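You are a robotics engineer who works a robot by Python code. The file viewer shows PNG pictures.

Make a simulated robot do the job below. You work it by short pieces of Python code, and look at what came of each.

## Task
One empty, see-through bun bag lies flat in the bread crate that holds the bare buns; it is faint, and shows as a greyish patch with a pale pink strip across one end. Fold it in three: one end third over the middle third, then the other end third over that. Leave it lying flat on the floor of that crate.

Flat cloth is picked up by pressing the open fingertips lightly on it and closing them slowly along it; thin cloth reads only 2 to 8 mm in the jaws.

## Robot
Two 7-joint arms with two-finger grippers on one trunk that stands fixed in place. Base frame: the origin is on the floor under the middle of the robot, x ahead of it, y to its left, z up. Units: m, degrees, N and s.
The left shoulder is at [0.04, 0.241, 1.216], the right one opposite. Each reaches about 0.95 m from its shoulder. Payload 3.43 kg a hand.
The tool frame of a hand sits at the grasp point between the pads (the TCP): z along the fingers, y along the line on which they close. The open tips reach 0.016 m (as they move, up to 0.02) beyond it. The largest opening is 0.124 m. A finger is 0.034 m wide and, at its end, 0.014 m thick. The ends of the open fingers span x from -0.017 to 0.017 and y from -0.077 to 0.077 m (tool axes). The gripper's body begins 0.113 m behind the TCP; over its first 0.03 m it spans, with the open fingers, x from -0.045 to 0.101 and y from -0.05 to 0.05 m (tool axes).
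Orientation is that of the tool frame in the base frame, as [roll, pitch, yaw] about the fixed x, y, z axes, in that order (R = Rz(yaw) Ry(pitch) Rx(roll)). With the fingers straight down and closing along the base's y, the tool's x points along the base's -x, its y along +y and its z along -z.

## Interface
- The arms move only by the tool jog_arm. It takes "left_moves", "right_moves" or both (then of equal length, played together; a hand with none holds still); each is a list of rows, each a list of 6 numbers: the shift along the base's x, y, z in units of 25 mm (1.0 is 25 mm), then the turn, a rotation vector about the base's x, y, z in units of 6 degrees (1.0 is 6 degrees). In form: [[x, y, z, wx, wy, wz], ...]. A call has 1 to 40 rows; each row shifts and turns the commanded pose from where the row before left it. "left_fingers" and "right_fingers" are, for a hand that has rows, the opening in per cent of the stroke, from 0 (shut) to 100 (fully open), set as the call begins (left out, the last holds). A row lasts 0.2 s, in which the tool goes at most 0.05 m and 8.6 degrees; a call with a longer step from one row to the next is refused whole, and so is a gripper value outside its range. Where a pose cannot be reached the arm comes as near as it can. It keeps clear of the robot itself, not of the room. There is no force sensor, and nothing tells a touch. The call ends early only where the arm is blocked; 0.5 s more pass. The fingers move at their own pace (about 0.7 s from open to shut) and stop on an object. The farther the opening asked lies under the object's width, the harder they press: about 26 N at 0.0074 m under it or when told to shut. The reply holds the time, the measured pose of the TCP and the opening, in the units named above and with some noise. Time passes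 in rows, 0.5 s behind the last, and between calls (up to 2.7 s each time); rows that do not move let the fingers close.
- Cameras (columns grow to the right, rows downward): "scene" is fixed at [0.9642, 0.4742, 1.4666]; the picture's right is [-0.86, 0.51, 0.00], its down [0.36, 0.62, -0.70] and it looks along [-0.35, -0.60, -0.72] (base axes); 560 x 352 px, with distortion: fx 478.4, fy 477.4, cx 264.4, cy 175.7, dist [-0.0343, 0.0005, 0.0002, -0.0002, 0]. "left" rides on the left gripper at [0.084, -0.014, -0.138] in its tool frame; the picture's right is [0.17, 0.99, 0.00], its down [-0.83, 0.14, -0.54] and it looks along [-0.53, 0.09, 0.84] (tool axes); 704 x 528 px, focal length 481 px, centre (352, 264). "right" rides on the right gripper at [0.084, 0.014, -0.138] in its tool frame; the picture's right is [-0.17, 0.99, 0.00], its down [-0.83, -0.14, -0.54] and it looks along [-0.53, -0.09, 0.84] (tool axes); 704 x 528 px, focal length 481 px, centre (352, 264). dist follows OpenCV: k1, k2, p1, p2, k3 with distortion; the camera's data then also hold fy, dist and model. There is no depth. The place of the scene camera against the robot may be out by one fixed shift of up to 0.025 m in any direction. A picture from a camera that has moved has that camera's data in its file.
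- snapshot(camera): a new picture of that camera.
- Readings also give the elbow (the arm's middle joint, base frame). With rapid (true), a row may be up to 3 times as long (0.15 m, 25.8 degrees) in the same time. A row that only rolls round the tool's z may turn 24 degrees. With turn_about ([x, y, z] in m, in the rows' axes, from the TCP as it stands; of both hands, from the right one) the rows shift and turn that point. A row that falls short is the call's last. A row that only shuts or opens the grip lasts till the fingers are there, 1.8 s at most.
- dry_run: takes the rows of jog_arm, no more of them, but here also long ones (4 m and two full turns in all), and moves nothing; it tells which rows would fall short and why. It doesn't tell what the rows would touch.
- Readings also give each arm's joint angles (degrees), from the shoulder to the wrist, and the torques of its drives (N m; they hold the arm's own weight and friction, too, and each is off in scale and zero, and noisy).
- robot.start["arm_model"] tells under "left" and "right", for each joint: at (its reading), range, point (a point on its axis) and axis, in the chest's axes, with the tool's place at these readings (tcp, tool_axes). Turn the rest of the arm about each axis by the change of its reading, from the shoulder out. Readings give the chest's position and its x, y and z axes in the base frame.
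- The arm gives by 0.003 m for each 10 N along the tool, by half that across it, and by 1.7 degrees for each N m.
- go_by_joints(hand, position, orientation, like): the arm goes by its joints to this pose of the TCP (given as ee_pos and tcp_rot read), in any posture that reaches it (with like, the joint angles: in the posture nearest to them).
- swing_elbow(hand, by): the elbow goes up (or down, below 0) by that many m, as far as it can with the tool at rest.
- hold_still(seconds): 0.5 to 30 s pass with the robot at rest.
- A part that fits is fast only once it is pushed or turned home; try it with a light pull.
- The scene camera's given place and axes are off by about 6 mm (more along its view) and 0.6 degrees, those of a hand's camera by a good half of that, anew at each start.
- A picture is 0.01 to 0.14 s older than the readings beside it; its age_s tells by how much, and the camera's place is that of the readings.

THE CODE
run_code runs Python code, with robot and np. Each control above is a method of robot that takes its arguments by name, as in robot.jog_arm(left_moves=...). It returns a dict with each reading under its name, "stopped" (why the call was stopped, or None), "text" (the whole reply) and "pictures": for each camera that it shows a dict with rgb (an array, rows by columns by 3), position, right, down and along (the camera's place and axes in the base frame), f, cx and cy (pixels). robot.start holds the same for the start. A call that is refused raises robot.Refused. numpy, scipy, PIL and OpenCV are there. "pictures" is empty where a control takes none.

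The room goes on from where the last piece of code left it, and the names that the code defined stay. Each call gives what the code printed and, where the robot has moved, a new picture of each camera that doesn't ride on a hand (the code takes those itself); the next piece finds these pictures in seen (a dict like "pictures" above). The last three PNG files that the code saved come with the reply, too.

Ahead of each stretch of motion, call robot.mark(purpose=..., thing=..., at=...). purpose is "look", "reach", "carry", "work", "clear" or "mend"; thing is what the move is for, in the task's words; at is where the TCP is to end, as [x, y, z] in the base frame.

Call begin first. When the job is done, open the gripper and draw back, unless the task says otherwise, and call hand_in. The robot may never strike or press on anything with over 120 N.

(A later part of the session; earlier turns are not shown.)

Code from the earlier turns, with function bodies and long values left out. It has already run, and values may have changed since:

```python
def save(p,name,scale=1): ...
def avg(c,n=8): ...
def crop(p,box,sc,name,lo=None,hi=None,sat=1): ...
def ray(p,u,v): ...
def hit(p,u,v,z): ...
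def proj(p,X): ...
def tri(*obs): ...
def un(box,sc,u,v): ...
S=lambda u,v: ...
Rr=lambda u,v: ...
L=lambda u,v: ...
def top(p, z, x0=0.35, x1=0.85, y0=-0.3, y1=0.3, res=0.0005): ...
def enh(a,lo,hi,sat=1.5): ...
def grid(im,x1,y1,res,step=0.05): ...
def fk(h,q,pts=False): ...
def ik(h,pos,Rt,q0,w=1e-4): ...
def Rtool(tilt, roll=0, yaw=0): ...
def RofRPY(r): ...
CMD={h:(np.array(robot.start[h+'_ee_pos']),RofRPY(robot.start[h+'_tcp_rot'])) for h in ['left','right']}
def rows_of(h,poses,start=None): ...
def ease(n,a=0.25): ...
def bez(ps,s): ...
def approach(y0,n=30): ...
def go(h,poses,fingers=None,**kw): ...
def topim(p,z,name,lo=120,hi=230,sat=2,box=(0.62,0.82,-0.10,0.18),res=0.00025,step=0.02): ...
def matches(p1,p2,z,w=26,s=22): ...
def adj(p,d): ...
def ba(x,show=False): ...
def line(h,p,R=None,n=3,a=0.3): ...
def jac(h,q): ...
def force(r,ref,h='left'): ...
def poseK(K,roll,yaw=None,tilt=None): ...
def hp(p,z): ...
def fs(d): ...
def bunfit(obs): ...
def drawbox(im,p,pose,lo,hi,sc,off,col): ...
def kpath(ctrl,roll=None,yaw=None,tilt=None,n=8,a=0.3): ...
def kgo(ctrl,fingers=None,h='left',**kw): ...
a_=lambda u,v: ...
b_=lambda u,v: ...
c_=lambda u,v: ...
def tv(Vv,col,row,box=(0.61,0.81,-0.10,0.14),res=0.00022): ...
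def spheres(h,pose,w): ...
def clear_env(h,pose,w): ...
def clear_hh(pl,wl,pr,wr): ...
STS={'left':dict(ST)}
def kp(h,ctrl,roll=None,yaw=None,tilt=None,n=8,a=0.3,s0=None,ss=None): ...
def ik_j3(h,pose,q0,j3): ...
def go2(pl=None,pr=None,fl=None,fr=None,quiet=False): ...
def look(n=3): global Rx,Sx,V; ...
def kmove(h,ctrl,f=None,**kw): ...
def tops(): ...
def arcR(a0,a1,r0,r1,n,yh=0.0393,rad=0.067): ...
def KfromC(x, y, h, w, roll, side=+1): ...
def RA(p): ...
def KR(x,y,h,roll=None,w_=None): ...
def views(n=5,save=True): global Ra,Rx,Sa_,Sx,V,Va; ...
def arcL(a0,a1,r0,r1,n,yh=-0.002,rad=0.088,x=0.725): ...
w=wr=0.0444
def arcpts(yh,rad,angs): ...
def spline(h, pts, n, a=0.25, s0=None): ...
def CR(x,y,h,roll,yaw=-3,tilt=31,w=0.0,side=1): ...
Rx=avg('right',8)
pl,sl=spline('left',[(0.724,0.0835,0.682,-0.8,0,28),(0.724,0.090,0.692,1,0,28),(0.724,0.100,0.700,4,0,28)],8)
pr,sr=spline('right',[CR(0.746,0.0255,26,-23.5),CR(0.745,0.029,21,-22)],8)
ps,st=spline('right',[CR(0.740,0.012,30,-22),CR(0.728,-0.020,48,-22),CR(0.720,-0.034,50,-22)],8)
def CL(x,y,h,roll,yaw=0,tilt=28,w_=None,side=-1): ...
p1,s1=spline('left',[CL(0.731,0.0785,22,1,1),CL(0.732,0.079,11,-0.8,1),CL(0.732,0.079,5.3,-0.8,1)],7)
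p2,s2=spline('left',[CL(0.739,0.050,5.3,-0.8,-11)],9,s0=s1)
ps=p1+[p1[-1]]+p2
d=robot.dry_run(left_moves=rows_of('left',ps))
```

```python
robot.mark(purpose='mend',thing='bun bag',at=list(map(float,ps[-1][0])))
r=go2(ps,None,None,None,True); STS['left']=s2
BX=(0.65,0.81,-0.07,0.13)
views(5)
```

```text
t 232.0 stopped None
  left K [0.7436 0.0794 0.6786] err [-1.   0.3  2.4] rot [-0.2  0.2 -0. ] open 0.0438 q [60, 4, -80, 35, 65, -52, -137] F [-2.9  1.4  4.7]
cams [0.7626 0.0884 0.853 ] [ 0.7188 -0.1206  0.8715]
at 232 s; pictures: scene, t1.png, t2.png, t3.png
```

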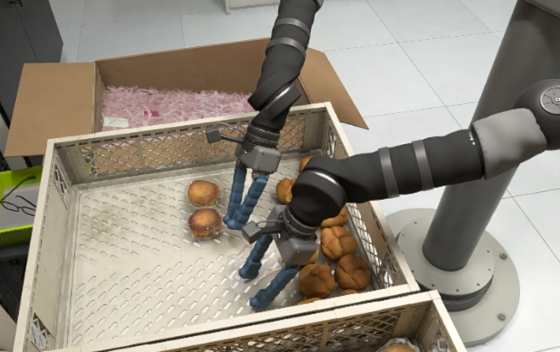

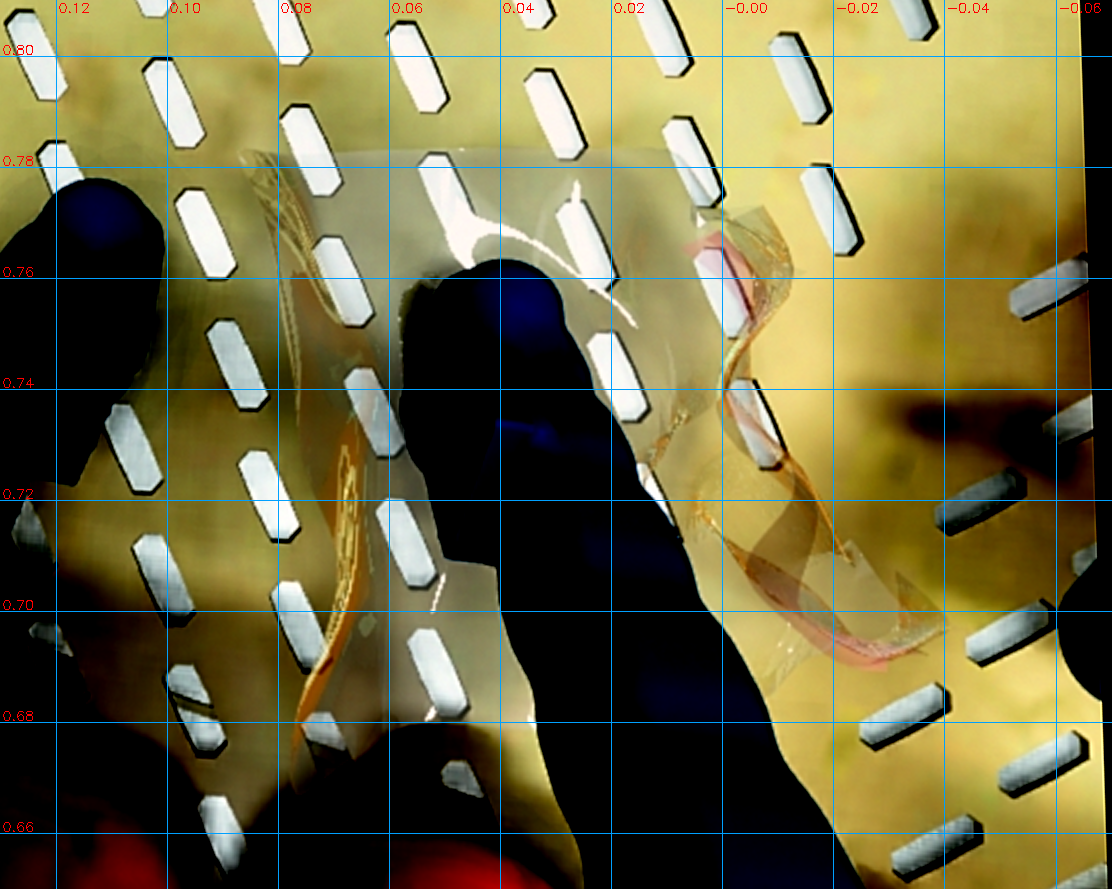

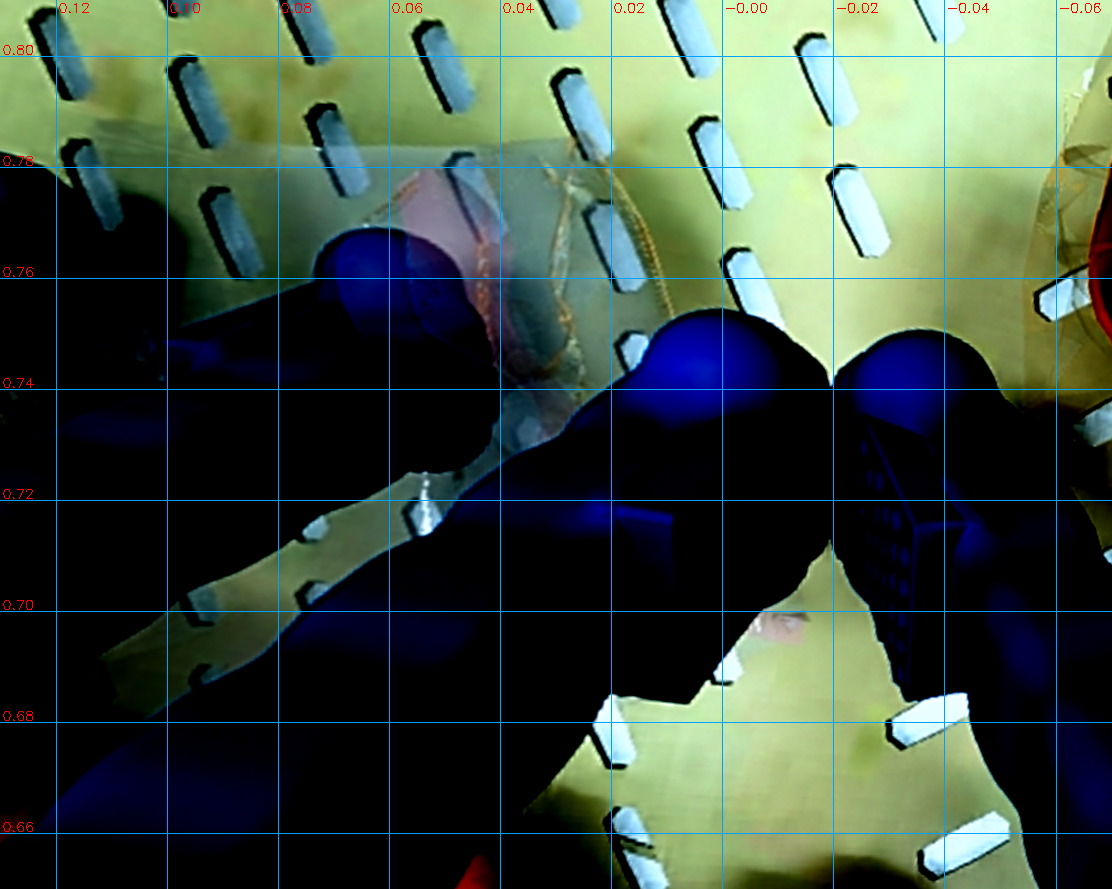

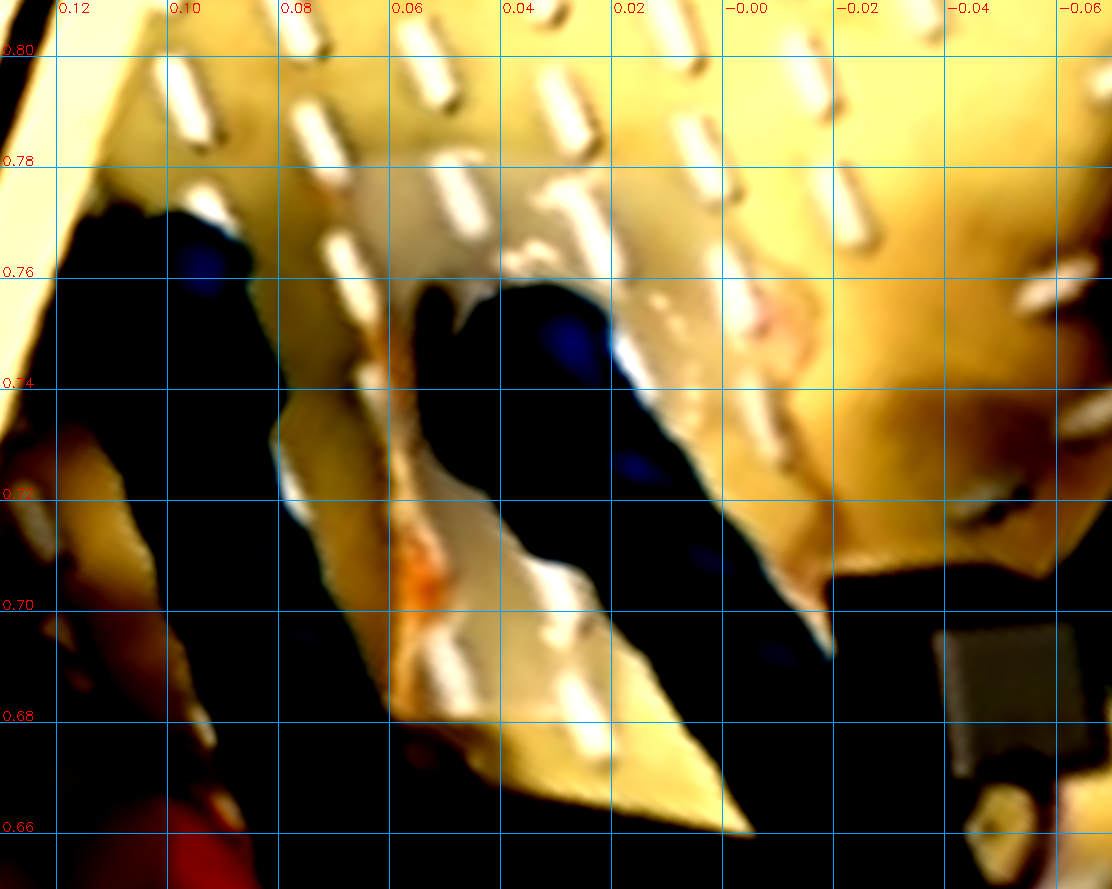

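```python
ps,st=spline('right',[CR(0.724,-0.034,32,-23),CR(0.724,-0.027,20,-24),CR(0.721,-0.014,20,-24),CR(0.714,-0.002,25,-24),CR(0.710,0.008,28,-24)],13)
print(min(clear_hh(CMD['left'],w,p,0.0) for p in ps), np.min([clear_env('right',p,0.0) for p in ps],axis=0))
robot.mark(purpose='mend',thing='pink end third of the bun bag',at=list(map(float,ps[-1][0])))
r=go2(None,ps,None,None); STS['right']=st
views(5); crop(Rx,(180,160,500,460),3.5,'t3.png',20,230,1.8)
```

```text
23 [13.  80.   6.2]
t 235.2 stopped None
  left K [0.7434 0.0791 0.6786] err [-1.2  0.   2.4] rot [-0.3  0.3 -0.1] open 0.0438 q [60, 4, -80, 35, 65, -52, -137] F [-0.2  0.2  2.2]
  right K [0.7096 0.0024 0.6918] err [-0.4  1.3 -0.9] rot [-0.2  0.2 -0. ] open 0.0 q [59, 12, -88, 55, -141, 39, 58] F [ 0.4  0.7 -0.5]
cams [0.7626 0.0886 0.853 ] [ 0.708  -0.0844  0.8473]
at 236 s; pictures: scene, t1.png, t2.png, t3.png
```

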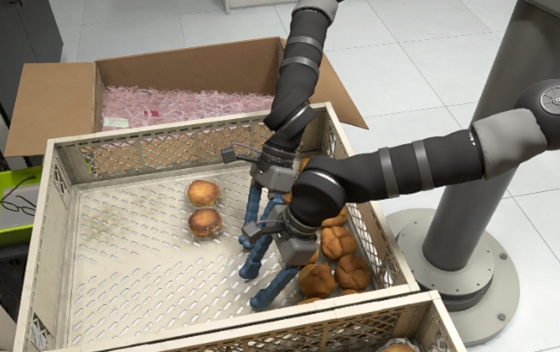

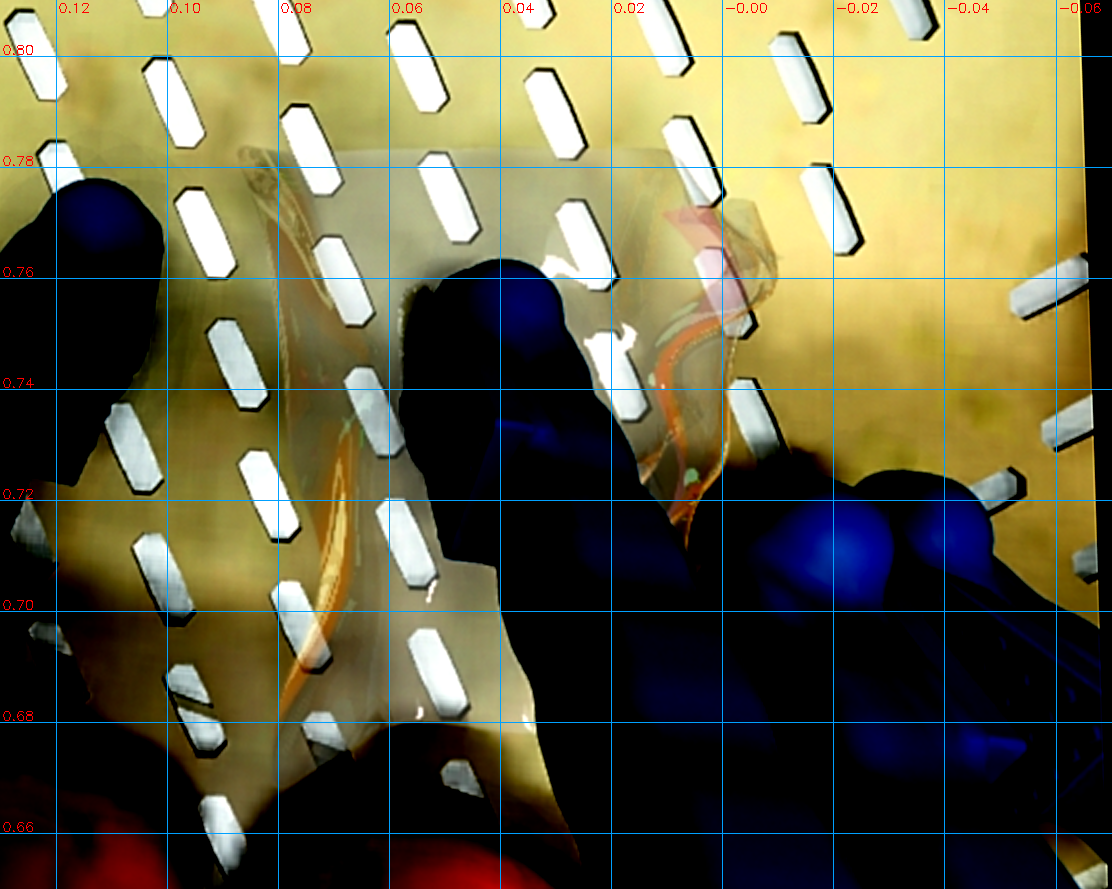

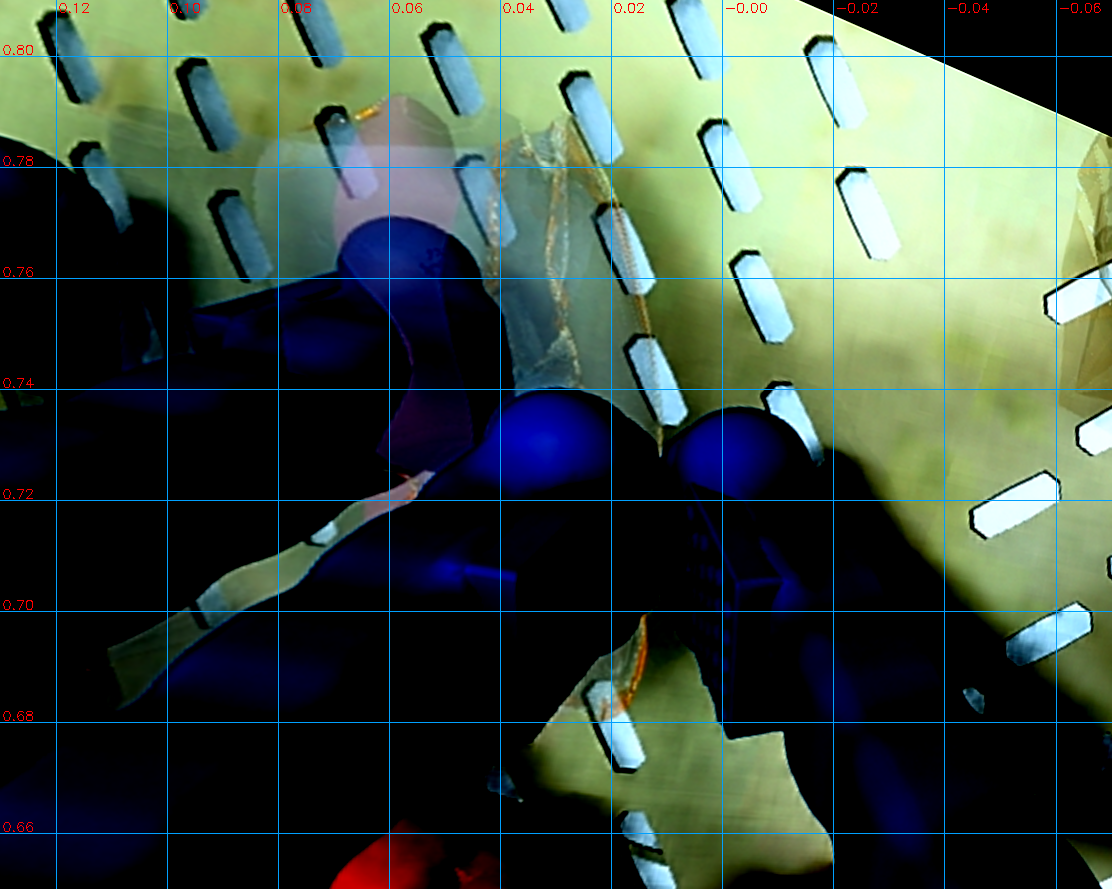

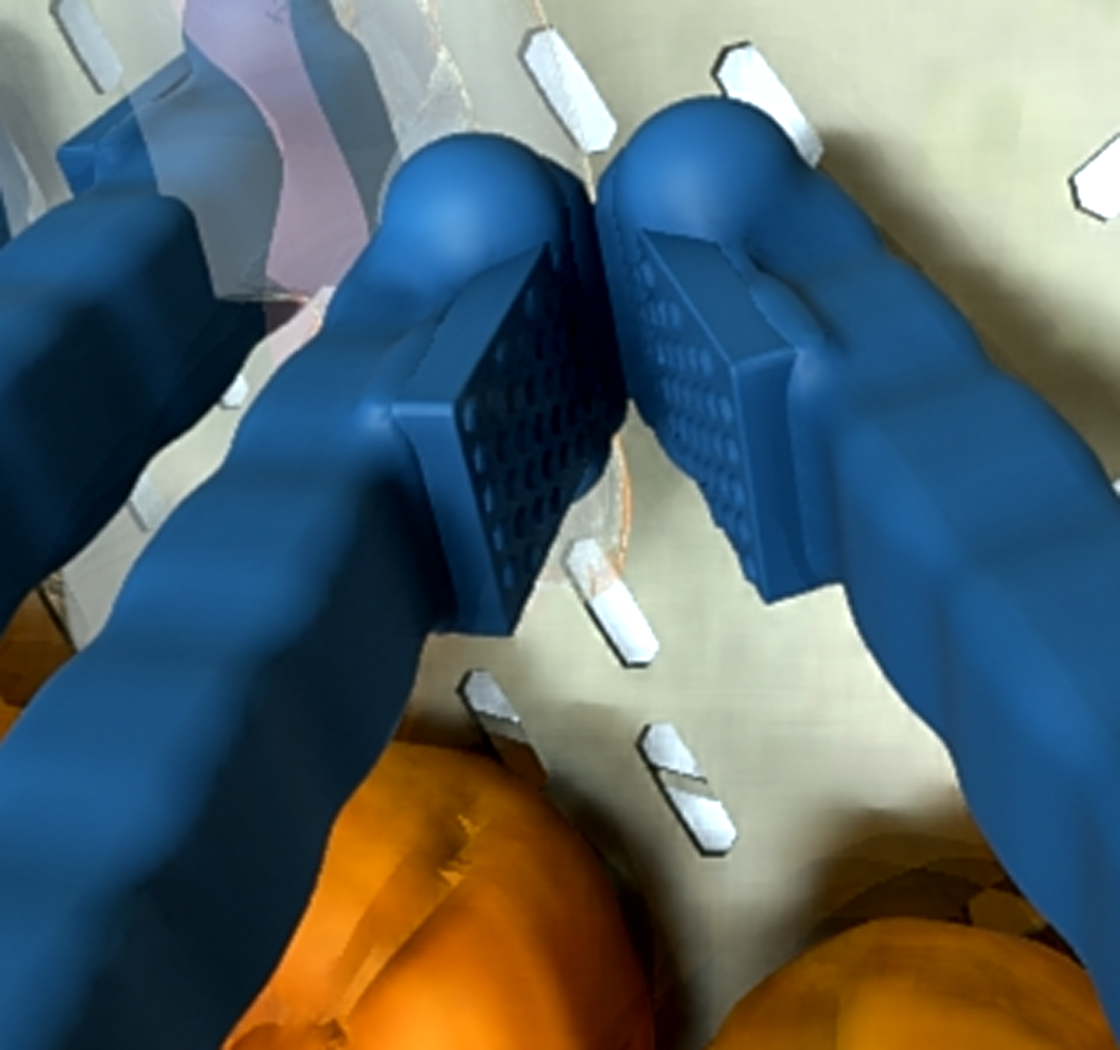

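```python
pr,sr=spline('right',[CR(0.712,-0.004,32,-24),CR(0.722,-0.012,40,-24),CR(0.733,-0.012,44,-24)],10)
s0=STS['left']; K0=s0['K']
pl,sl=spline('left',[(K0[0],K0[1],0.690,-0.8,-11,28),(K0[0]-0.003,K0[1]+0.004,0.712,3,-8,28),(0.735,0.100,0.720,12,-2,28)],10)
pl=[CMD['left']]*3+pl
print(min(clear_hh(a,w,b,0.0) for a,b in zip(pl,pr+[pr[-1]]*3)), np.min([clear_env('left',p,w) for p in pl],axis=0), np.min([clear_env('right',p,0.0) for p in pr],axis=0))
robot.mark(purpose='reach',thing='bun bag',at=list(map(float,pl[-1][0])))
r=go2(pl,pr,None,None); STS['right']=sr; STS['left']=sl
views(5)
```

```text
24 [31. 27.  1.] [34.  81.  14.5]
t 238.5 stopped None
  left K [0.7343 0.1016 0.7202] err [-0.7  1.6  0.2] rot [-0.1  0.2 -0. ] open 0.0442 q [59, 17, -75, 54, 69, -56, -124] F [ 0.5  0.2 -1.7]
  right K [ 0.7331 -0.0191  0.7076] err [ 0.1 -0.2 -1.1] rot [-0.2  0.2 -0.1] open 0.0 q [61, 12, -87, 52, -134, 38, 50] F [ 0.4  1.  -0.9]
cams [0.753  0.1486 0.8886] [ 0.7316 -0.1044  0.8646]
at 239 s; pictures: scene, t1.png, t2.png, t3.png
```

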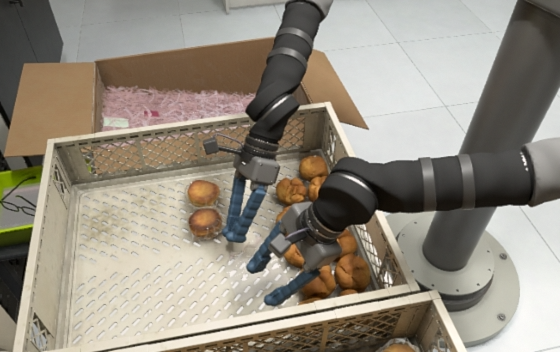

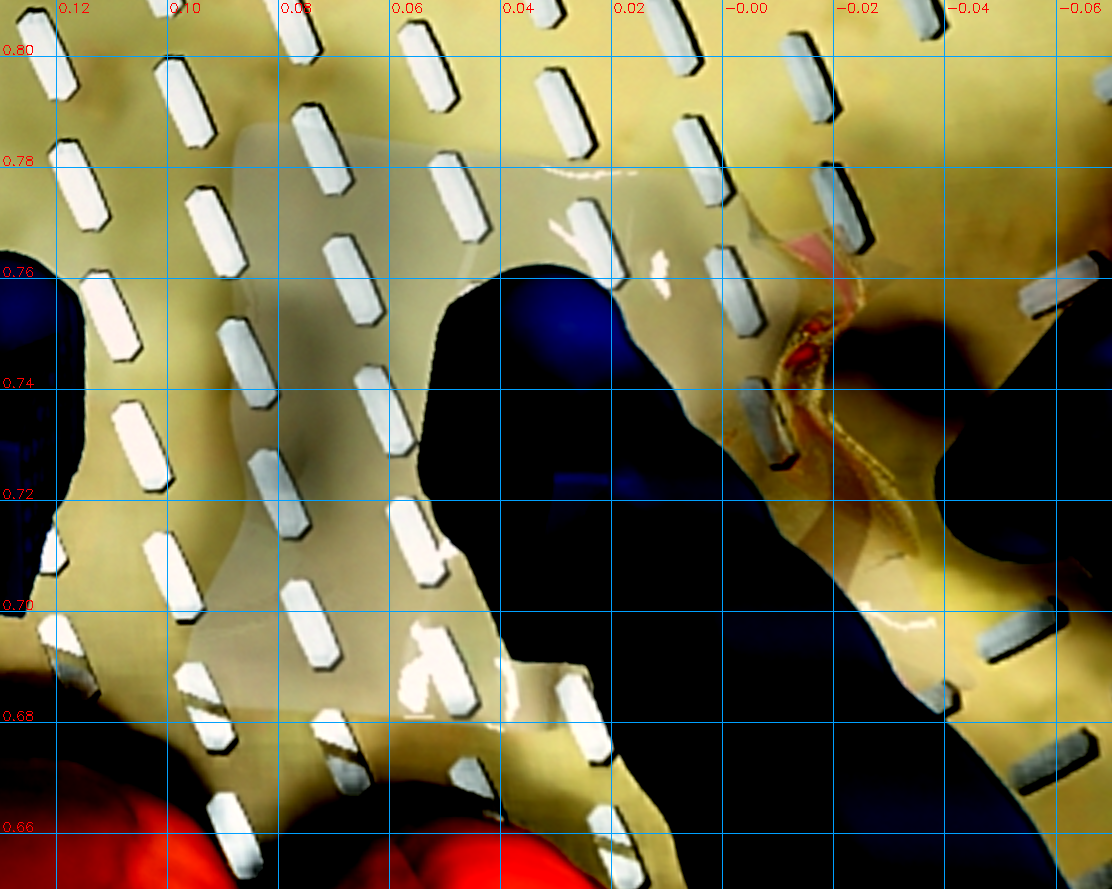

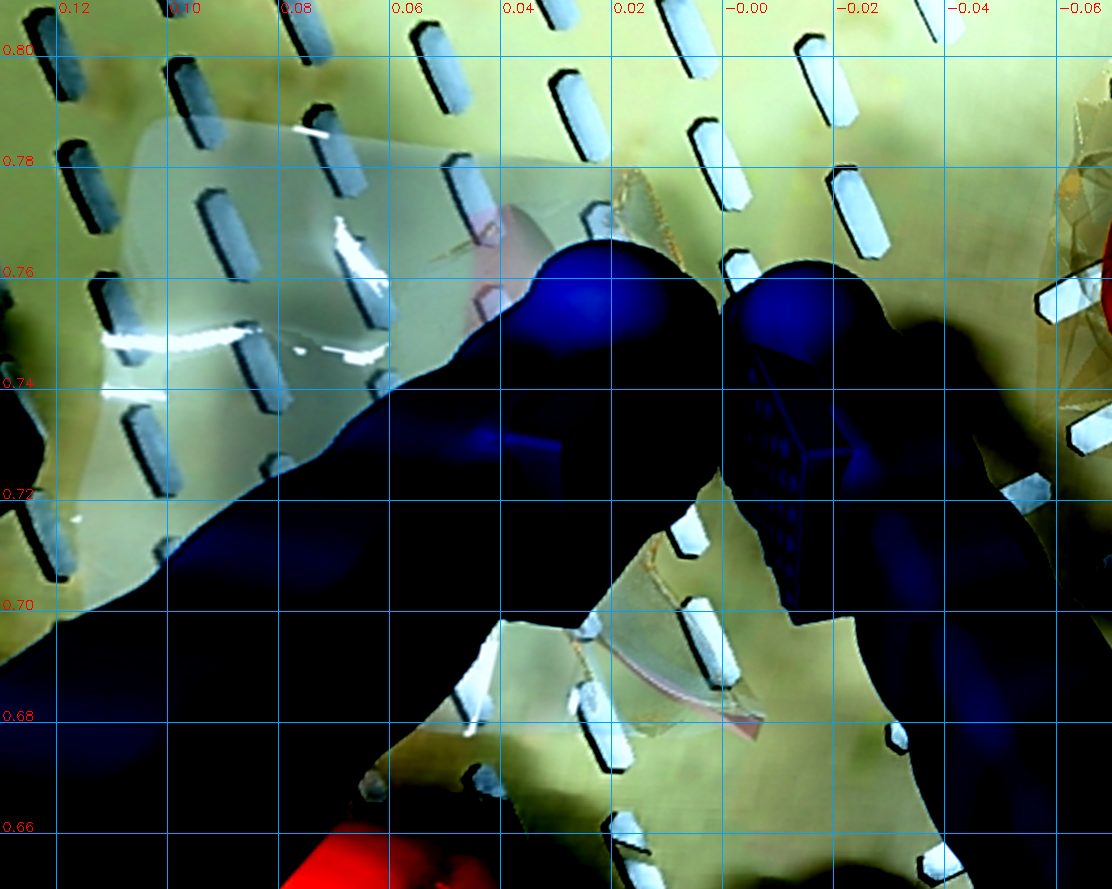

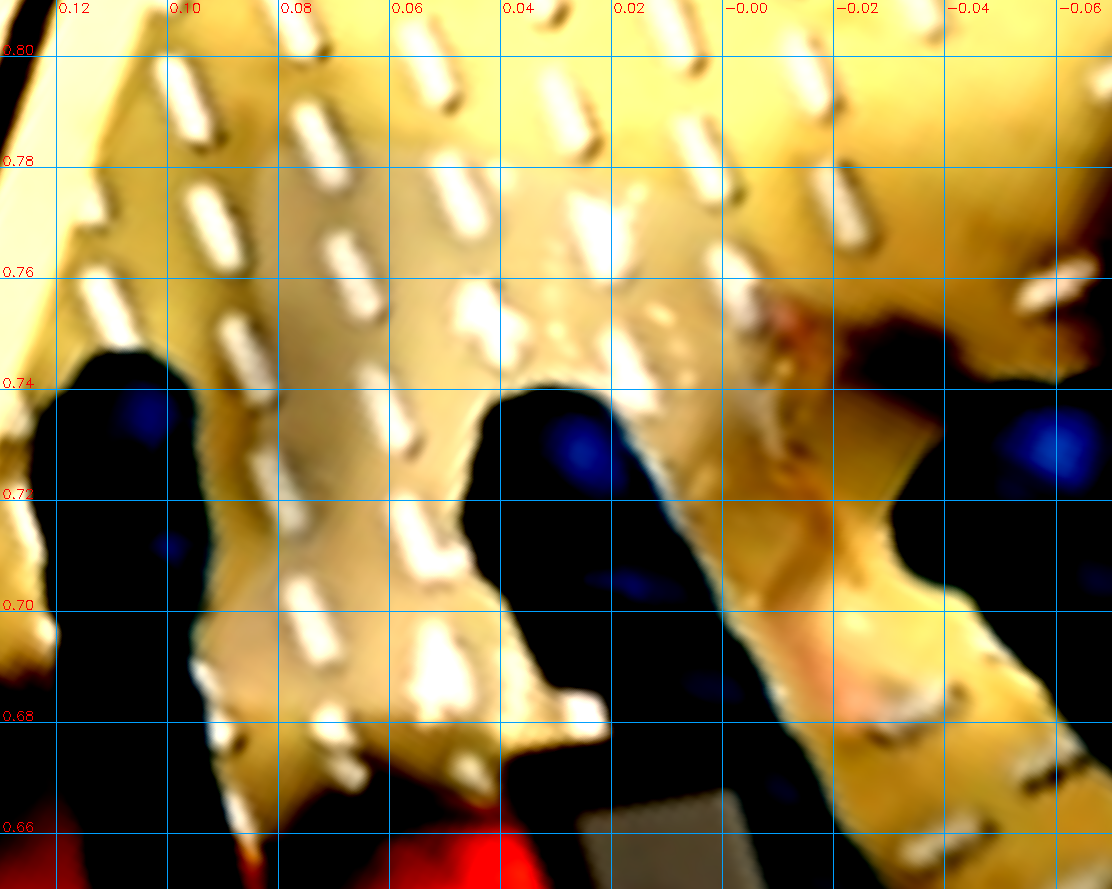

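```python
w=0.0
pl,sl=spline('left',[CL(0.727,0.106,38,18,-2,28),CL(0.725,0.105,22,21,-3,28),CL(0.725,0.102,14.5,21,-3,28)],9)
pr,sr=spline('right',[CR(0.724,-0.020,36,-24),CR(0.719,-0.016,31,-24)],9)
print(min(clear_hh(a,0.02,b,0.0) for a,b in zip(pl,pr)), np.min([clear_env('left',p,0.0) for p in pl],axis=0), np.min([clear_env('right',p,0.0) for p in pr],axis=0))
pr2,sr2=spline('right',[CR(0.718,0.0,33,-24),CR(0.718,0.014,35,-24),CR(0.719,0.026,32,-24)],10,s0=sr)
print(min(clear_hh(pl[-1],0.0,b,0.0) for b in pr2), np.min([clear_env('right',p,0.0) for p in pr2],axis=0))
d=robot.dry_run(left_moves=rows_of('left',pl),right_moves=rows_of('right',pr)); print(d['text'])
robot.mark(purpose='reach',thing='bun bag',at=list(map(float,pl[-1][0])))
r=go2(pl,pr,0,None); STS['right']=sr; STS['left']=sl
views(5)
```

```text
78 [  7.  -14.    1.6] [27.  96.  17.2]
58 [31.  85.  17.4]
every row is in reach
t 240.7 stopped None
  left K [0.7254 0.1081 0.6805] err [ 0.1 -0.9  0.9] rot [-0.1  0.3 -0. ] open 0.0 q [54, 18, -70, 48, 78, -45, -141] F [-2.6  0.6  1.5]
  right K [ 0.7205 -0.0228  0.6949] err [ 1.5  0.1 -0.8] rot [-0.2  0.2 -0.1] open 0.0 q [59, 14, -87, 54, -137, 38, 54] F [-1.2  0.3  1. ]
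cams [0.7458 0.185  0.839 ] [ 0.7178 -0.1078  0.8498]
at 241 s; pictures: scene, t1.png, t2.png, t3.png
```

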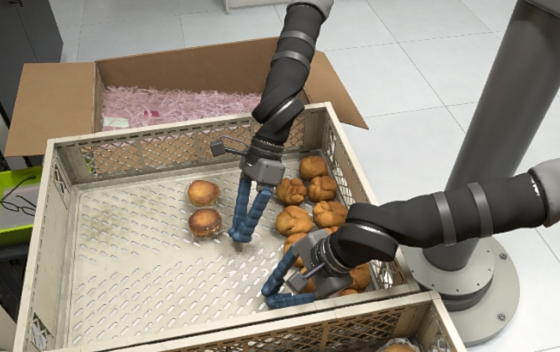

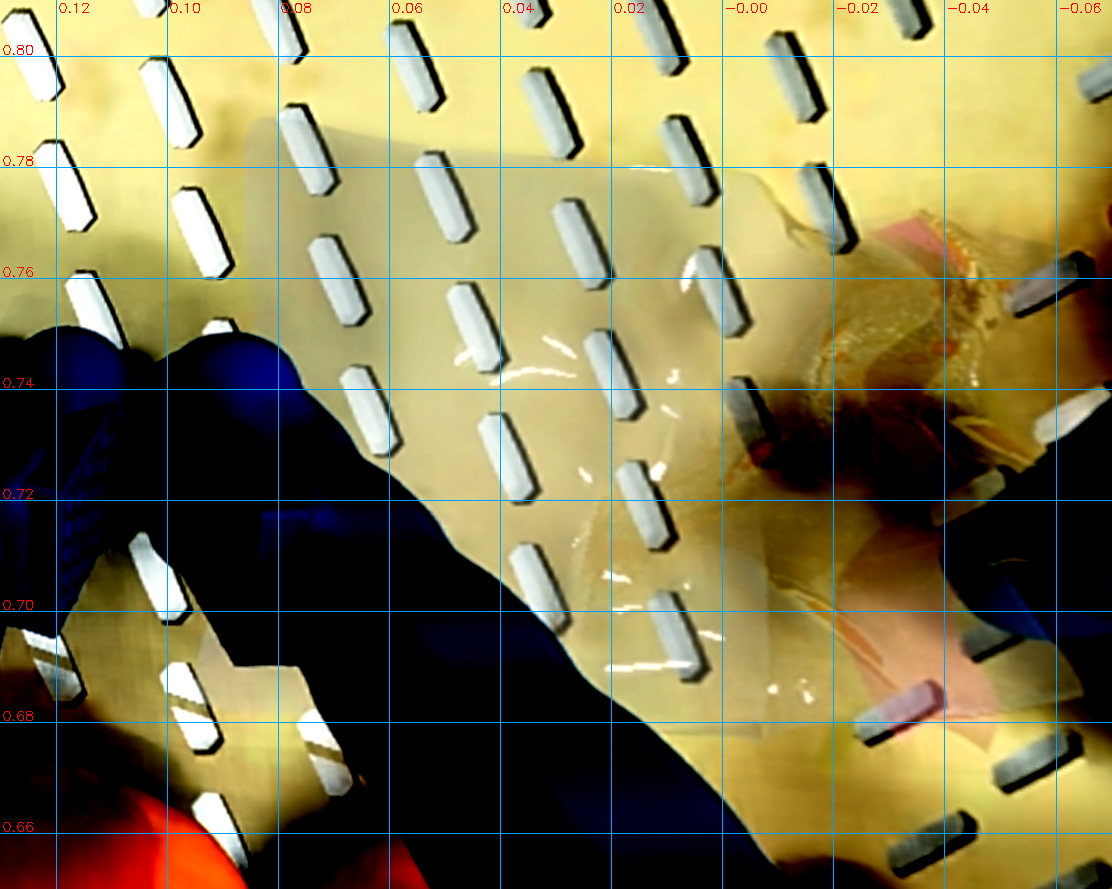

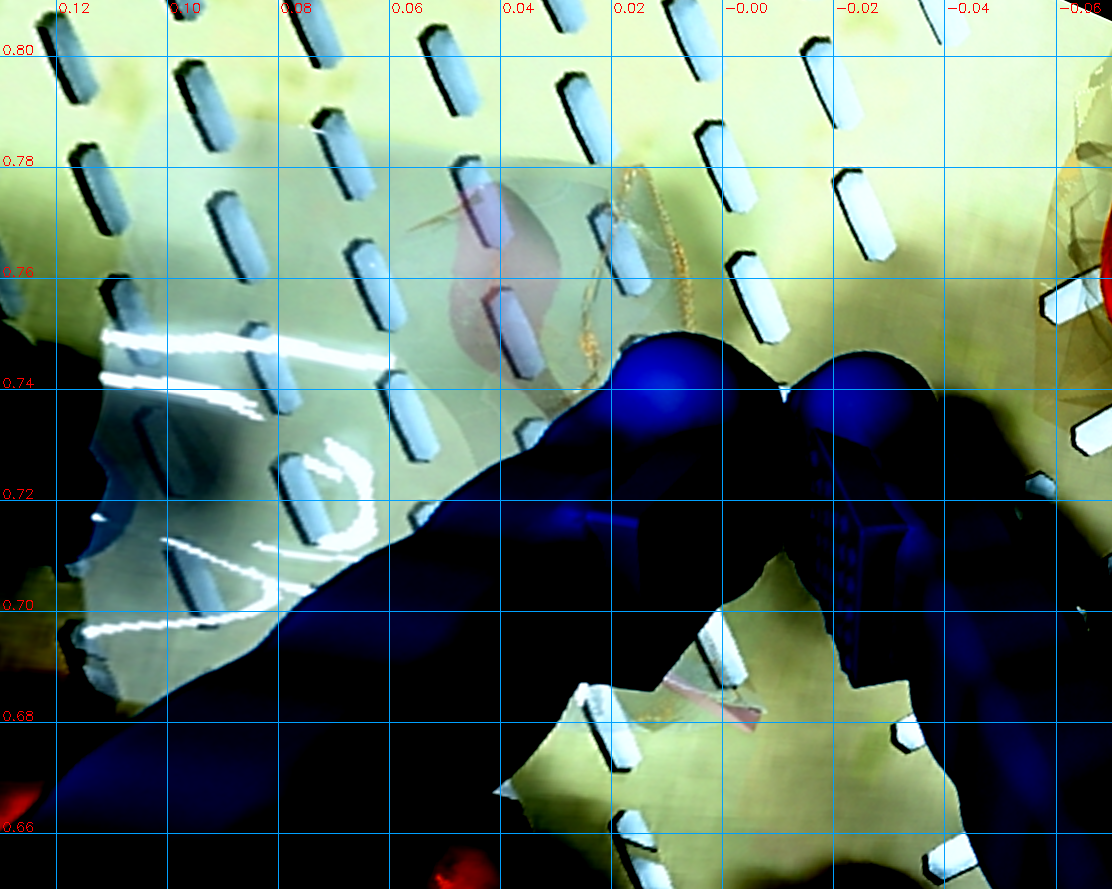

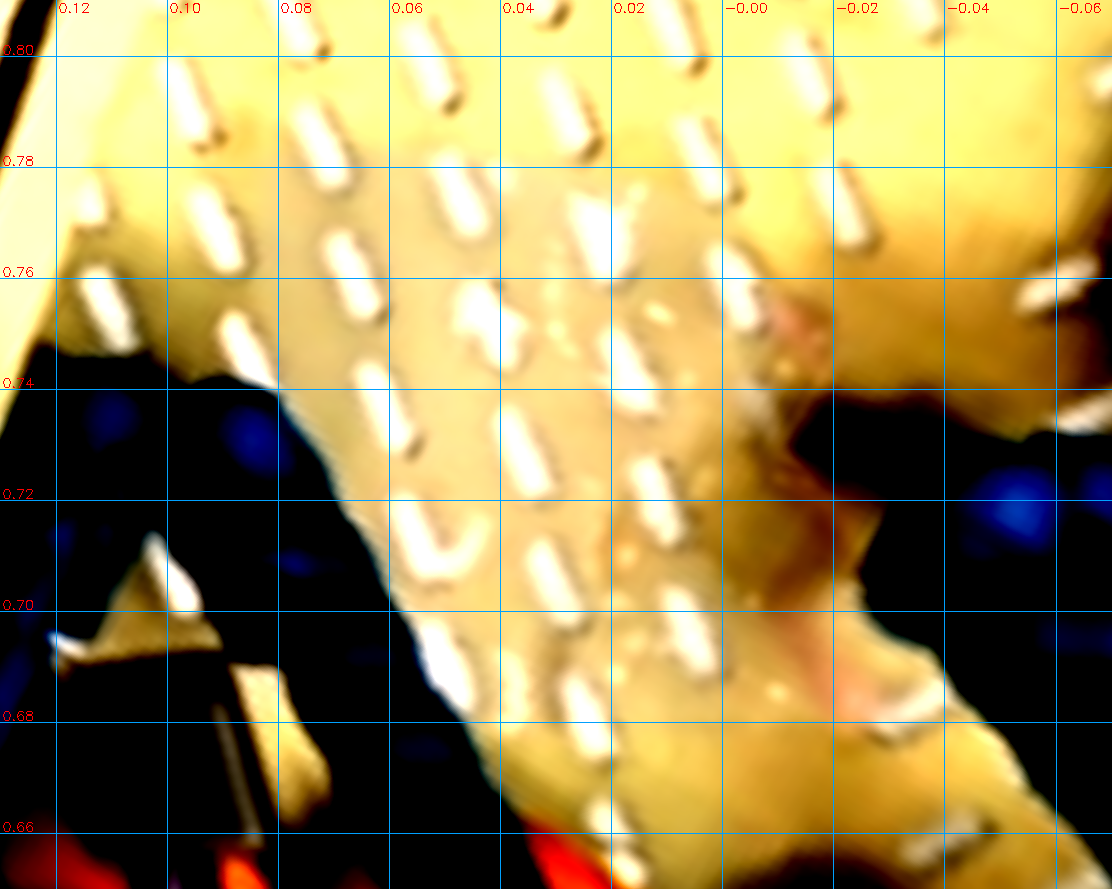

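```python
Sx=avg('scene',6); crop(Sx,(180,130,400,352),4.5,'s.png',20,235,1.2)
for rl in (21,18,15,12):
    q=CL(0.725,0.102,7.5+15*np.sin(np.radians(rl))+1.5,rl,-3,28); print(rl,clear_env('left',poseK(q[:3],*q[3:]),0.0))
a,ra=spheres('left',CMD['left'],0.0)
print(np.round(a[-20:],3))
```

```text
21 (7, -14, np.float64(1.4))
18 (9, -7, np.float64(1.5))
15 (11, 1, np.float64(1.6))
12 (13, 9, np.float64(1.7))
[[0.683 0.157 0.799]
 [0.674 0.163 0.814]
 [0.664 0.142 0.795]
 [0.656 0.148 0.81 ]
 [0.682 0.145 0.804]
 [0.674 0.151 0.818]
 [0.663 0.13  0.8  ]
 [0.655 0.136 0.814]
 [0.681 0.132 0.808]
 [0.673 0.138 0.823]
 [0.663 0.117 0.804]
 [0.655 0.123 0.819]
 [0.681 0.12  0.813]
 [0.672 0.126 0.828]
 [0.645 0.154 0.785]
 [0.741 0.185 0.84 ]
 [0.706 0.171 0.839]
 [0.652 0.172 0.833]
 [0.637 0.184 0.862]
 [0.618 0.197 0.895]]
at 241 s; pictures: s.png
```

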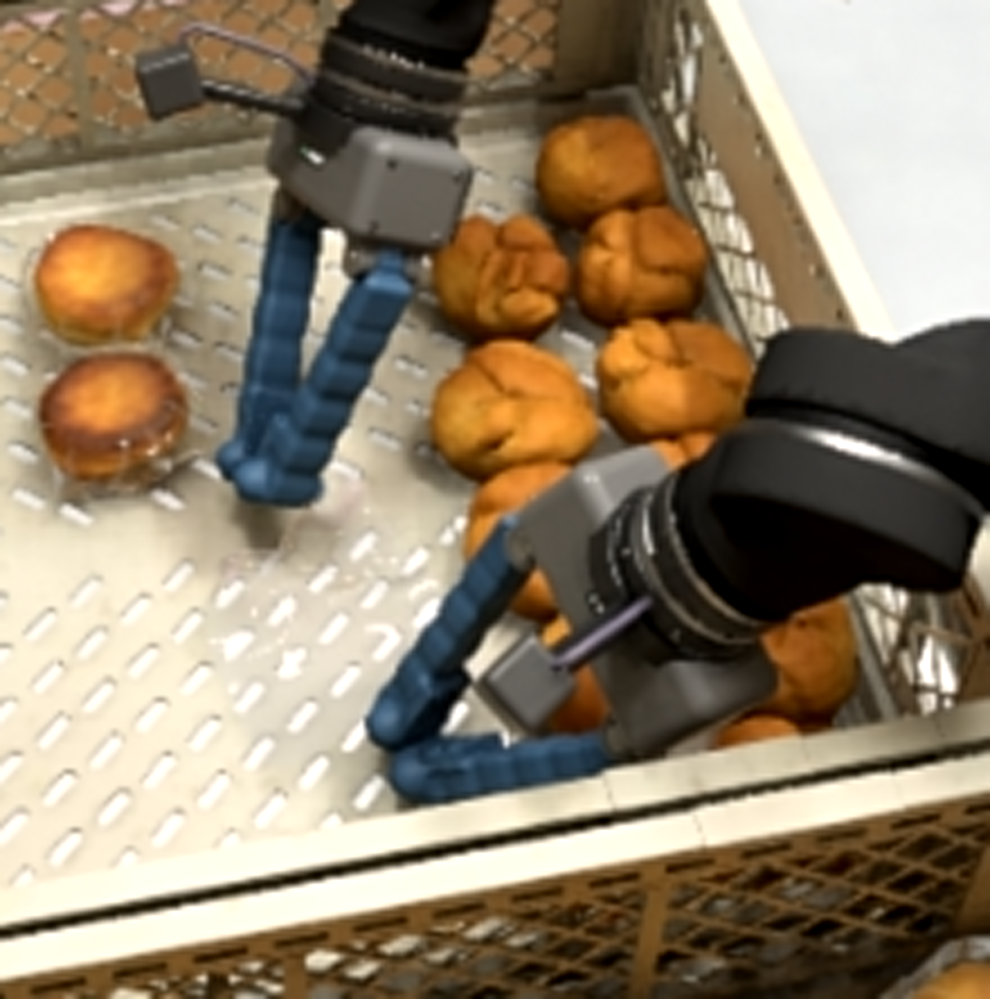

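```python
pl,sl=spline('left',[CL(0.725,0.102,13.0,14,-3,28)],6)
print(min(clear_hh(pl[-1],0.0,b,0.0) for b in pr2), clear_env('left',pl[-1],0.0))
robot.mark(purpose='work',thing='pink end third of the bun bag',at=list(map(float,pr2[-1][0])))
r=go2(pl,pr2,None,None); STS['right']=sr2; STS['left']=sl
views(5)
```

```text
56 (12, 4, np.float64(2.0))
t 242.9 stopped None
  left K [0.7254 0.1094 0.6798] err [0.1 0.1 0.9] rot [-0.1  0.3 -0.2] open 0.0 q [56, 17, -76, 50, 71, -48, -132] F [-1.9  0.6  1.4]
  right K [0.7189 0.0195 0.697 ] err [-0.1  0.4  0.3] rot [-0.2  0.2 -0. ] open 0.0 q [59, 8, -87, 51, -140, 39, 56] F [-1.4 -0.8  1.5]
cams [0.7446 0.1656 0.8461] [ 0.7179 -0.0644  0.8528]
at 243 s; pictures: scene, t1.png, t2.png, t3.png
```

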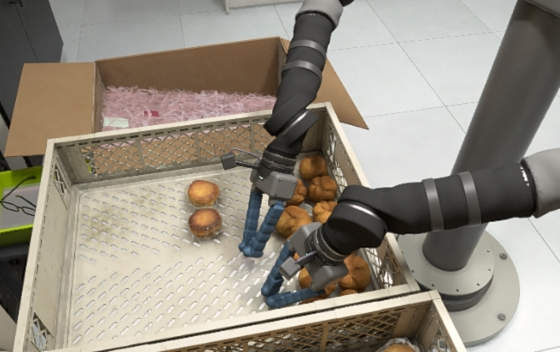

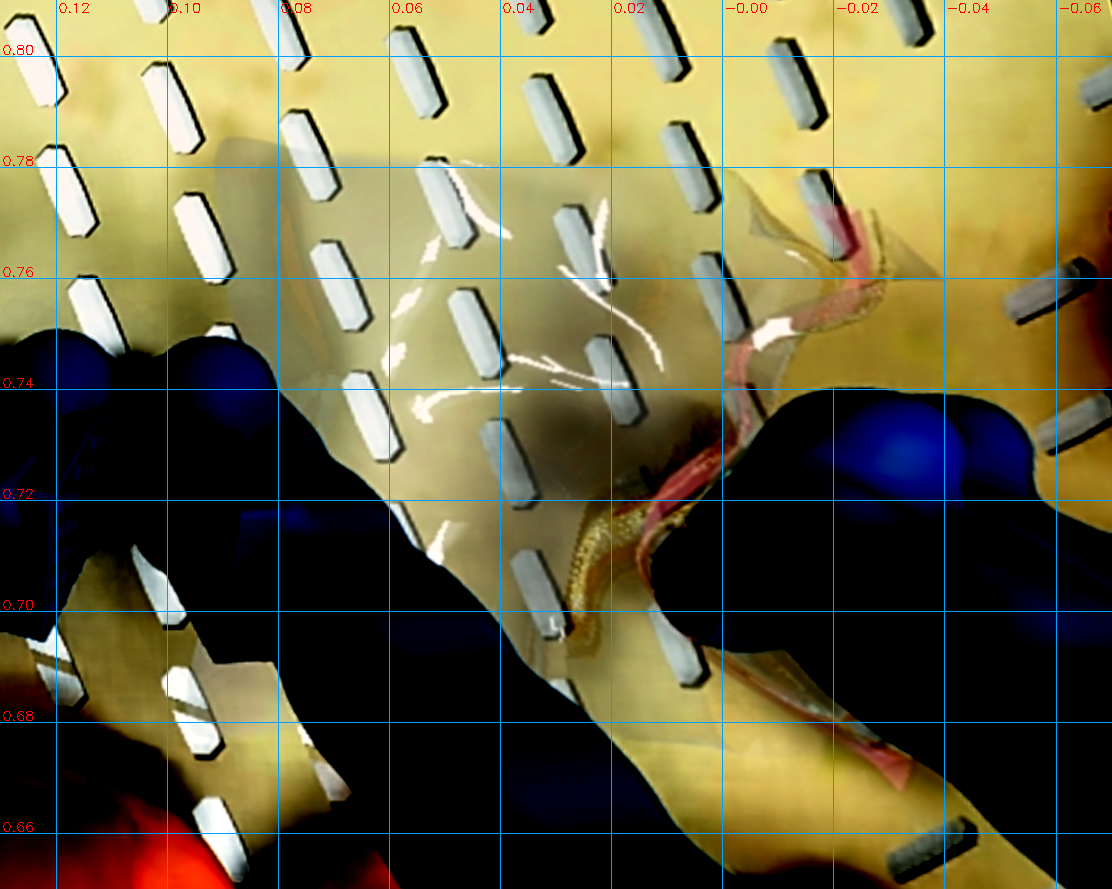

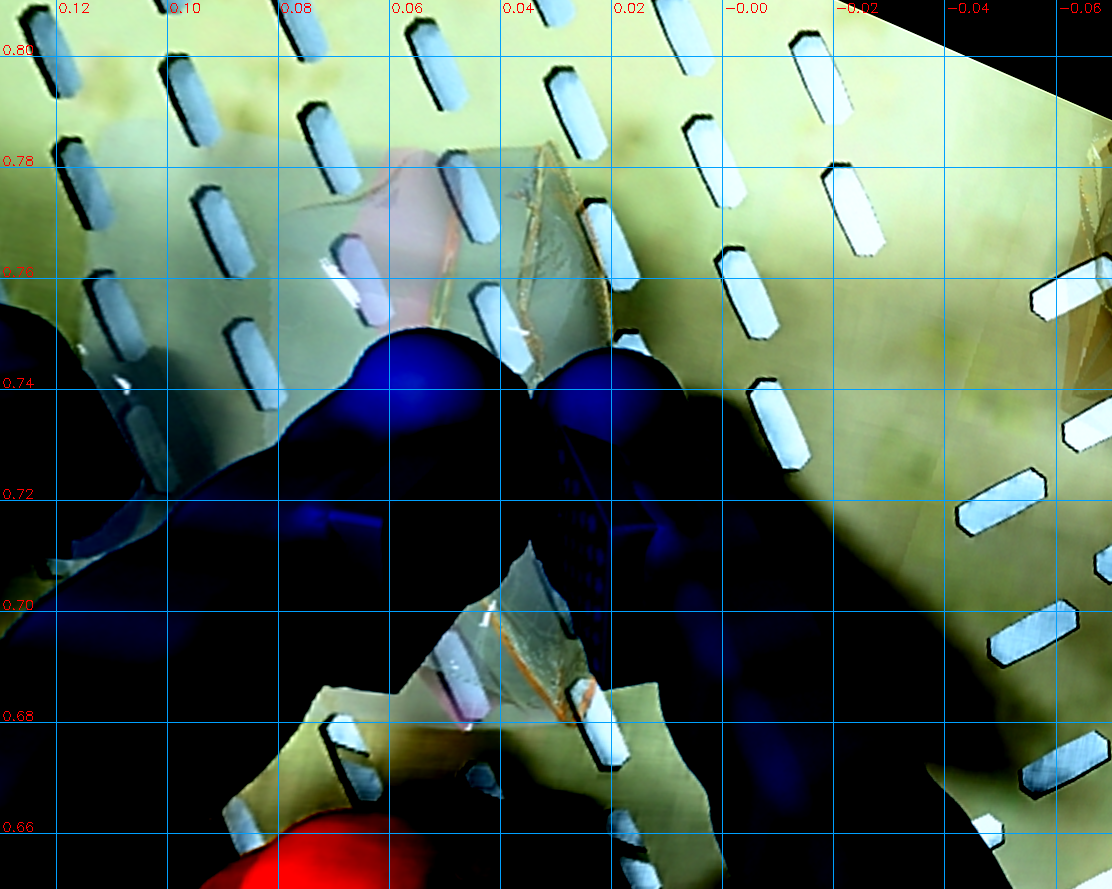

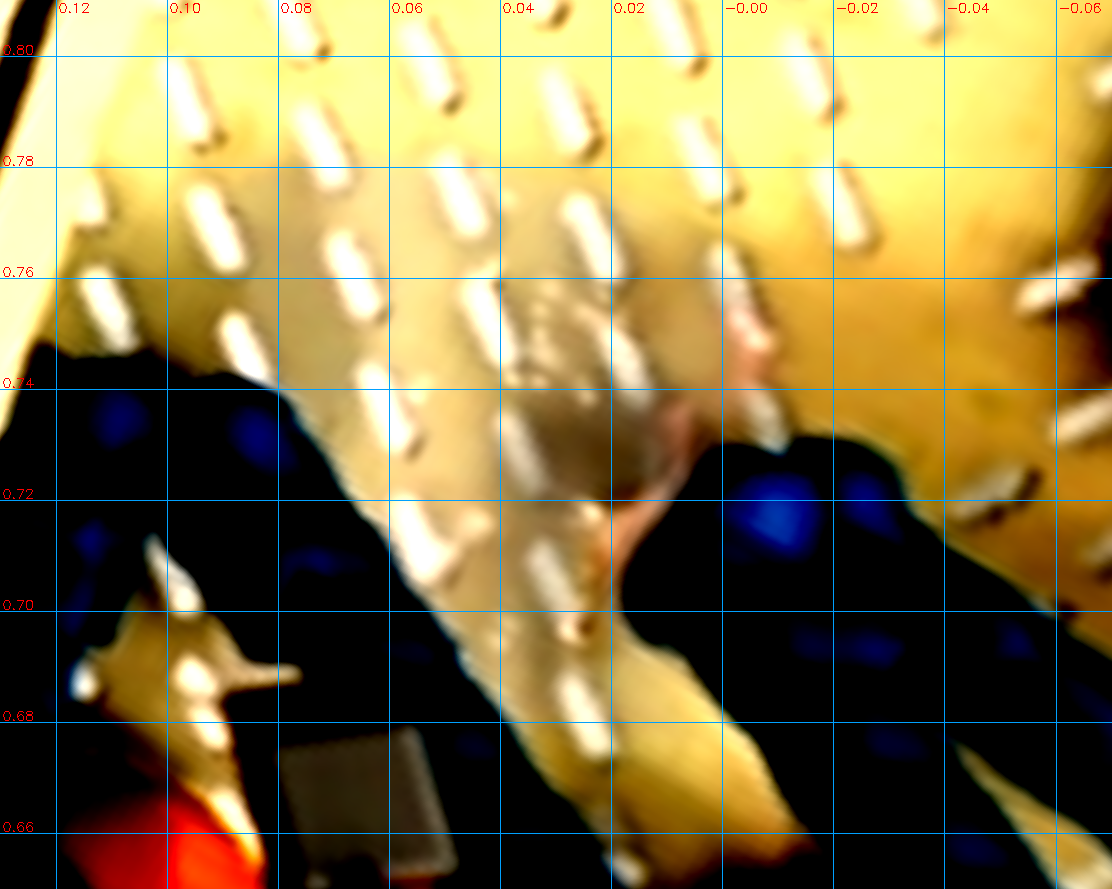

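```python
pr,sr=spline('right',[CR(0.721,0.033,26,-21),CR(0.723,0.037,18,-16),CR(0.724,0.038,11.5,-11)],9)
print(min(clear_hh(CMD['left'],0.0,b,0.0) for b in pr), np.min([clear_env('right',p,0.0) for p in pr],axis=0))
d=robot.dry_run(right_moves=rows_of('right',pr)); print(d['text'])
```

```text
28 [39.  72.   1.3]
every row is in reach
at 243 s; pictures: scene
```

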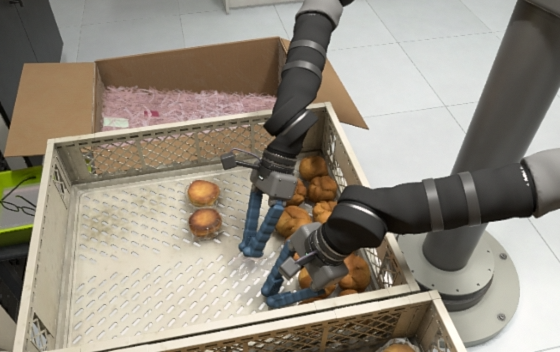

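```python
robot.mark(purpose='work',thing='pink end third of the bun bag',at=list(map(float,pr[-1][0])))
r=go2(None,pr,None,None); STS['right']=sr
views(5)
```

```text
t 245.3 stopped None
  left K [0.7254 0.1094 0.6798] err [0.1 0.1 0.9] rot [-0.1  0.3 -0.2] open 0.0 q [56, 17, -76, 50, 71, -48, -132] F [-0.6 -0.1 -0.1]
  right K [0.7233 0.0304 0.6765] err [-0.7 -0.2 -1.3] rot [-0.1 -0.   0.2] open 0.0 q [61, -4, -92, 35, -143, 46, 52] F [ 1.   0.6 -1. ]
cams [0.7446 0.1656 0.8462] [ 0.7248 -0.0162  0.8478]
at 245 s; pictures: scene, t1.png, t2.png, t3.png
```

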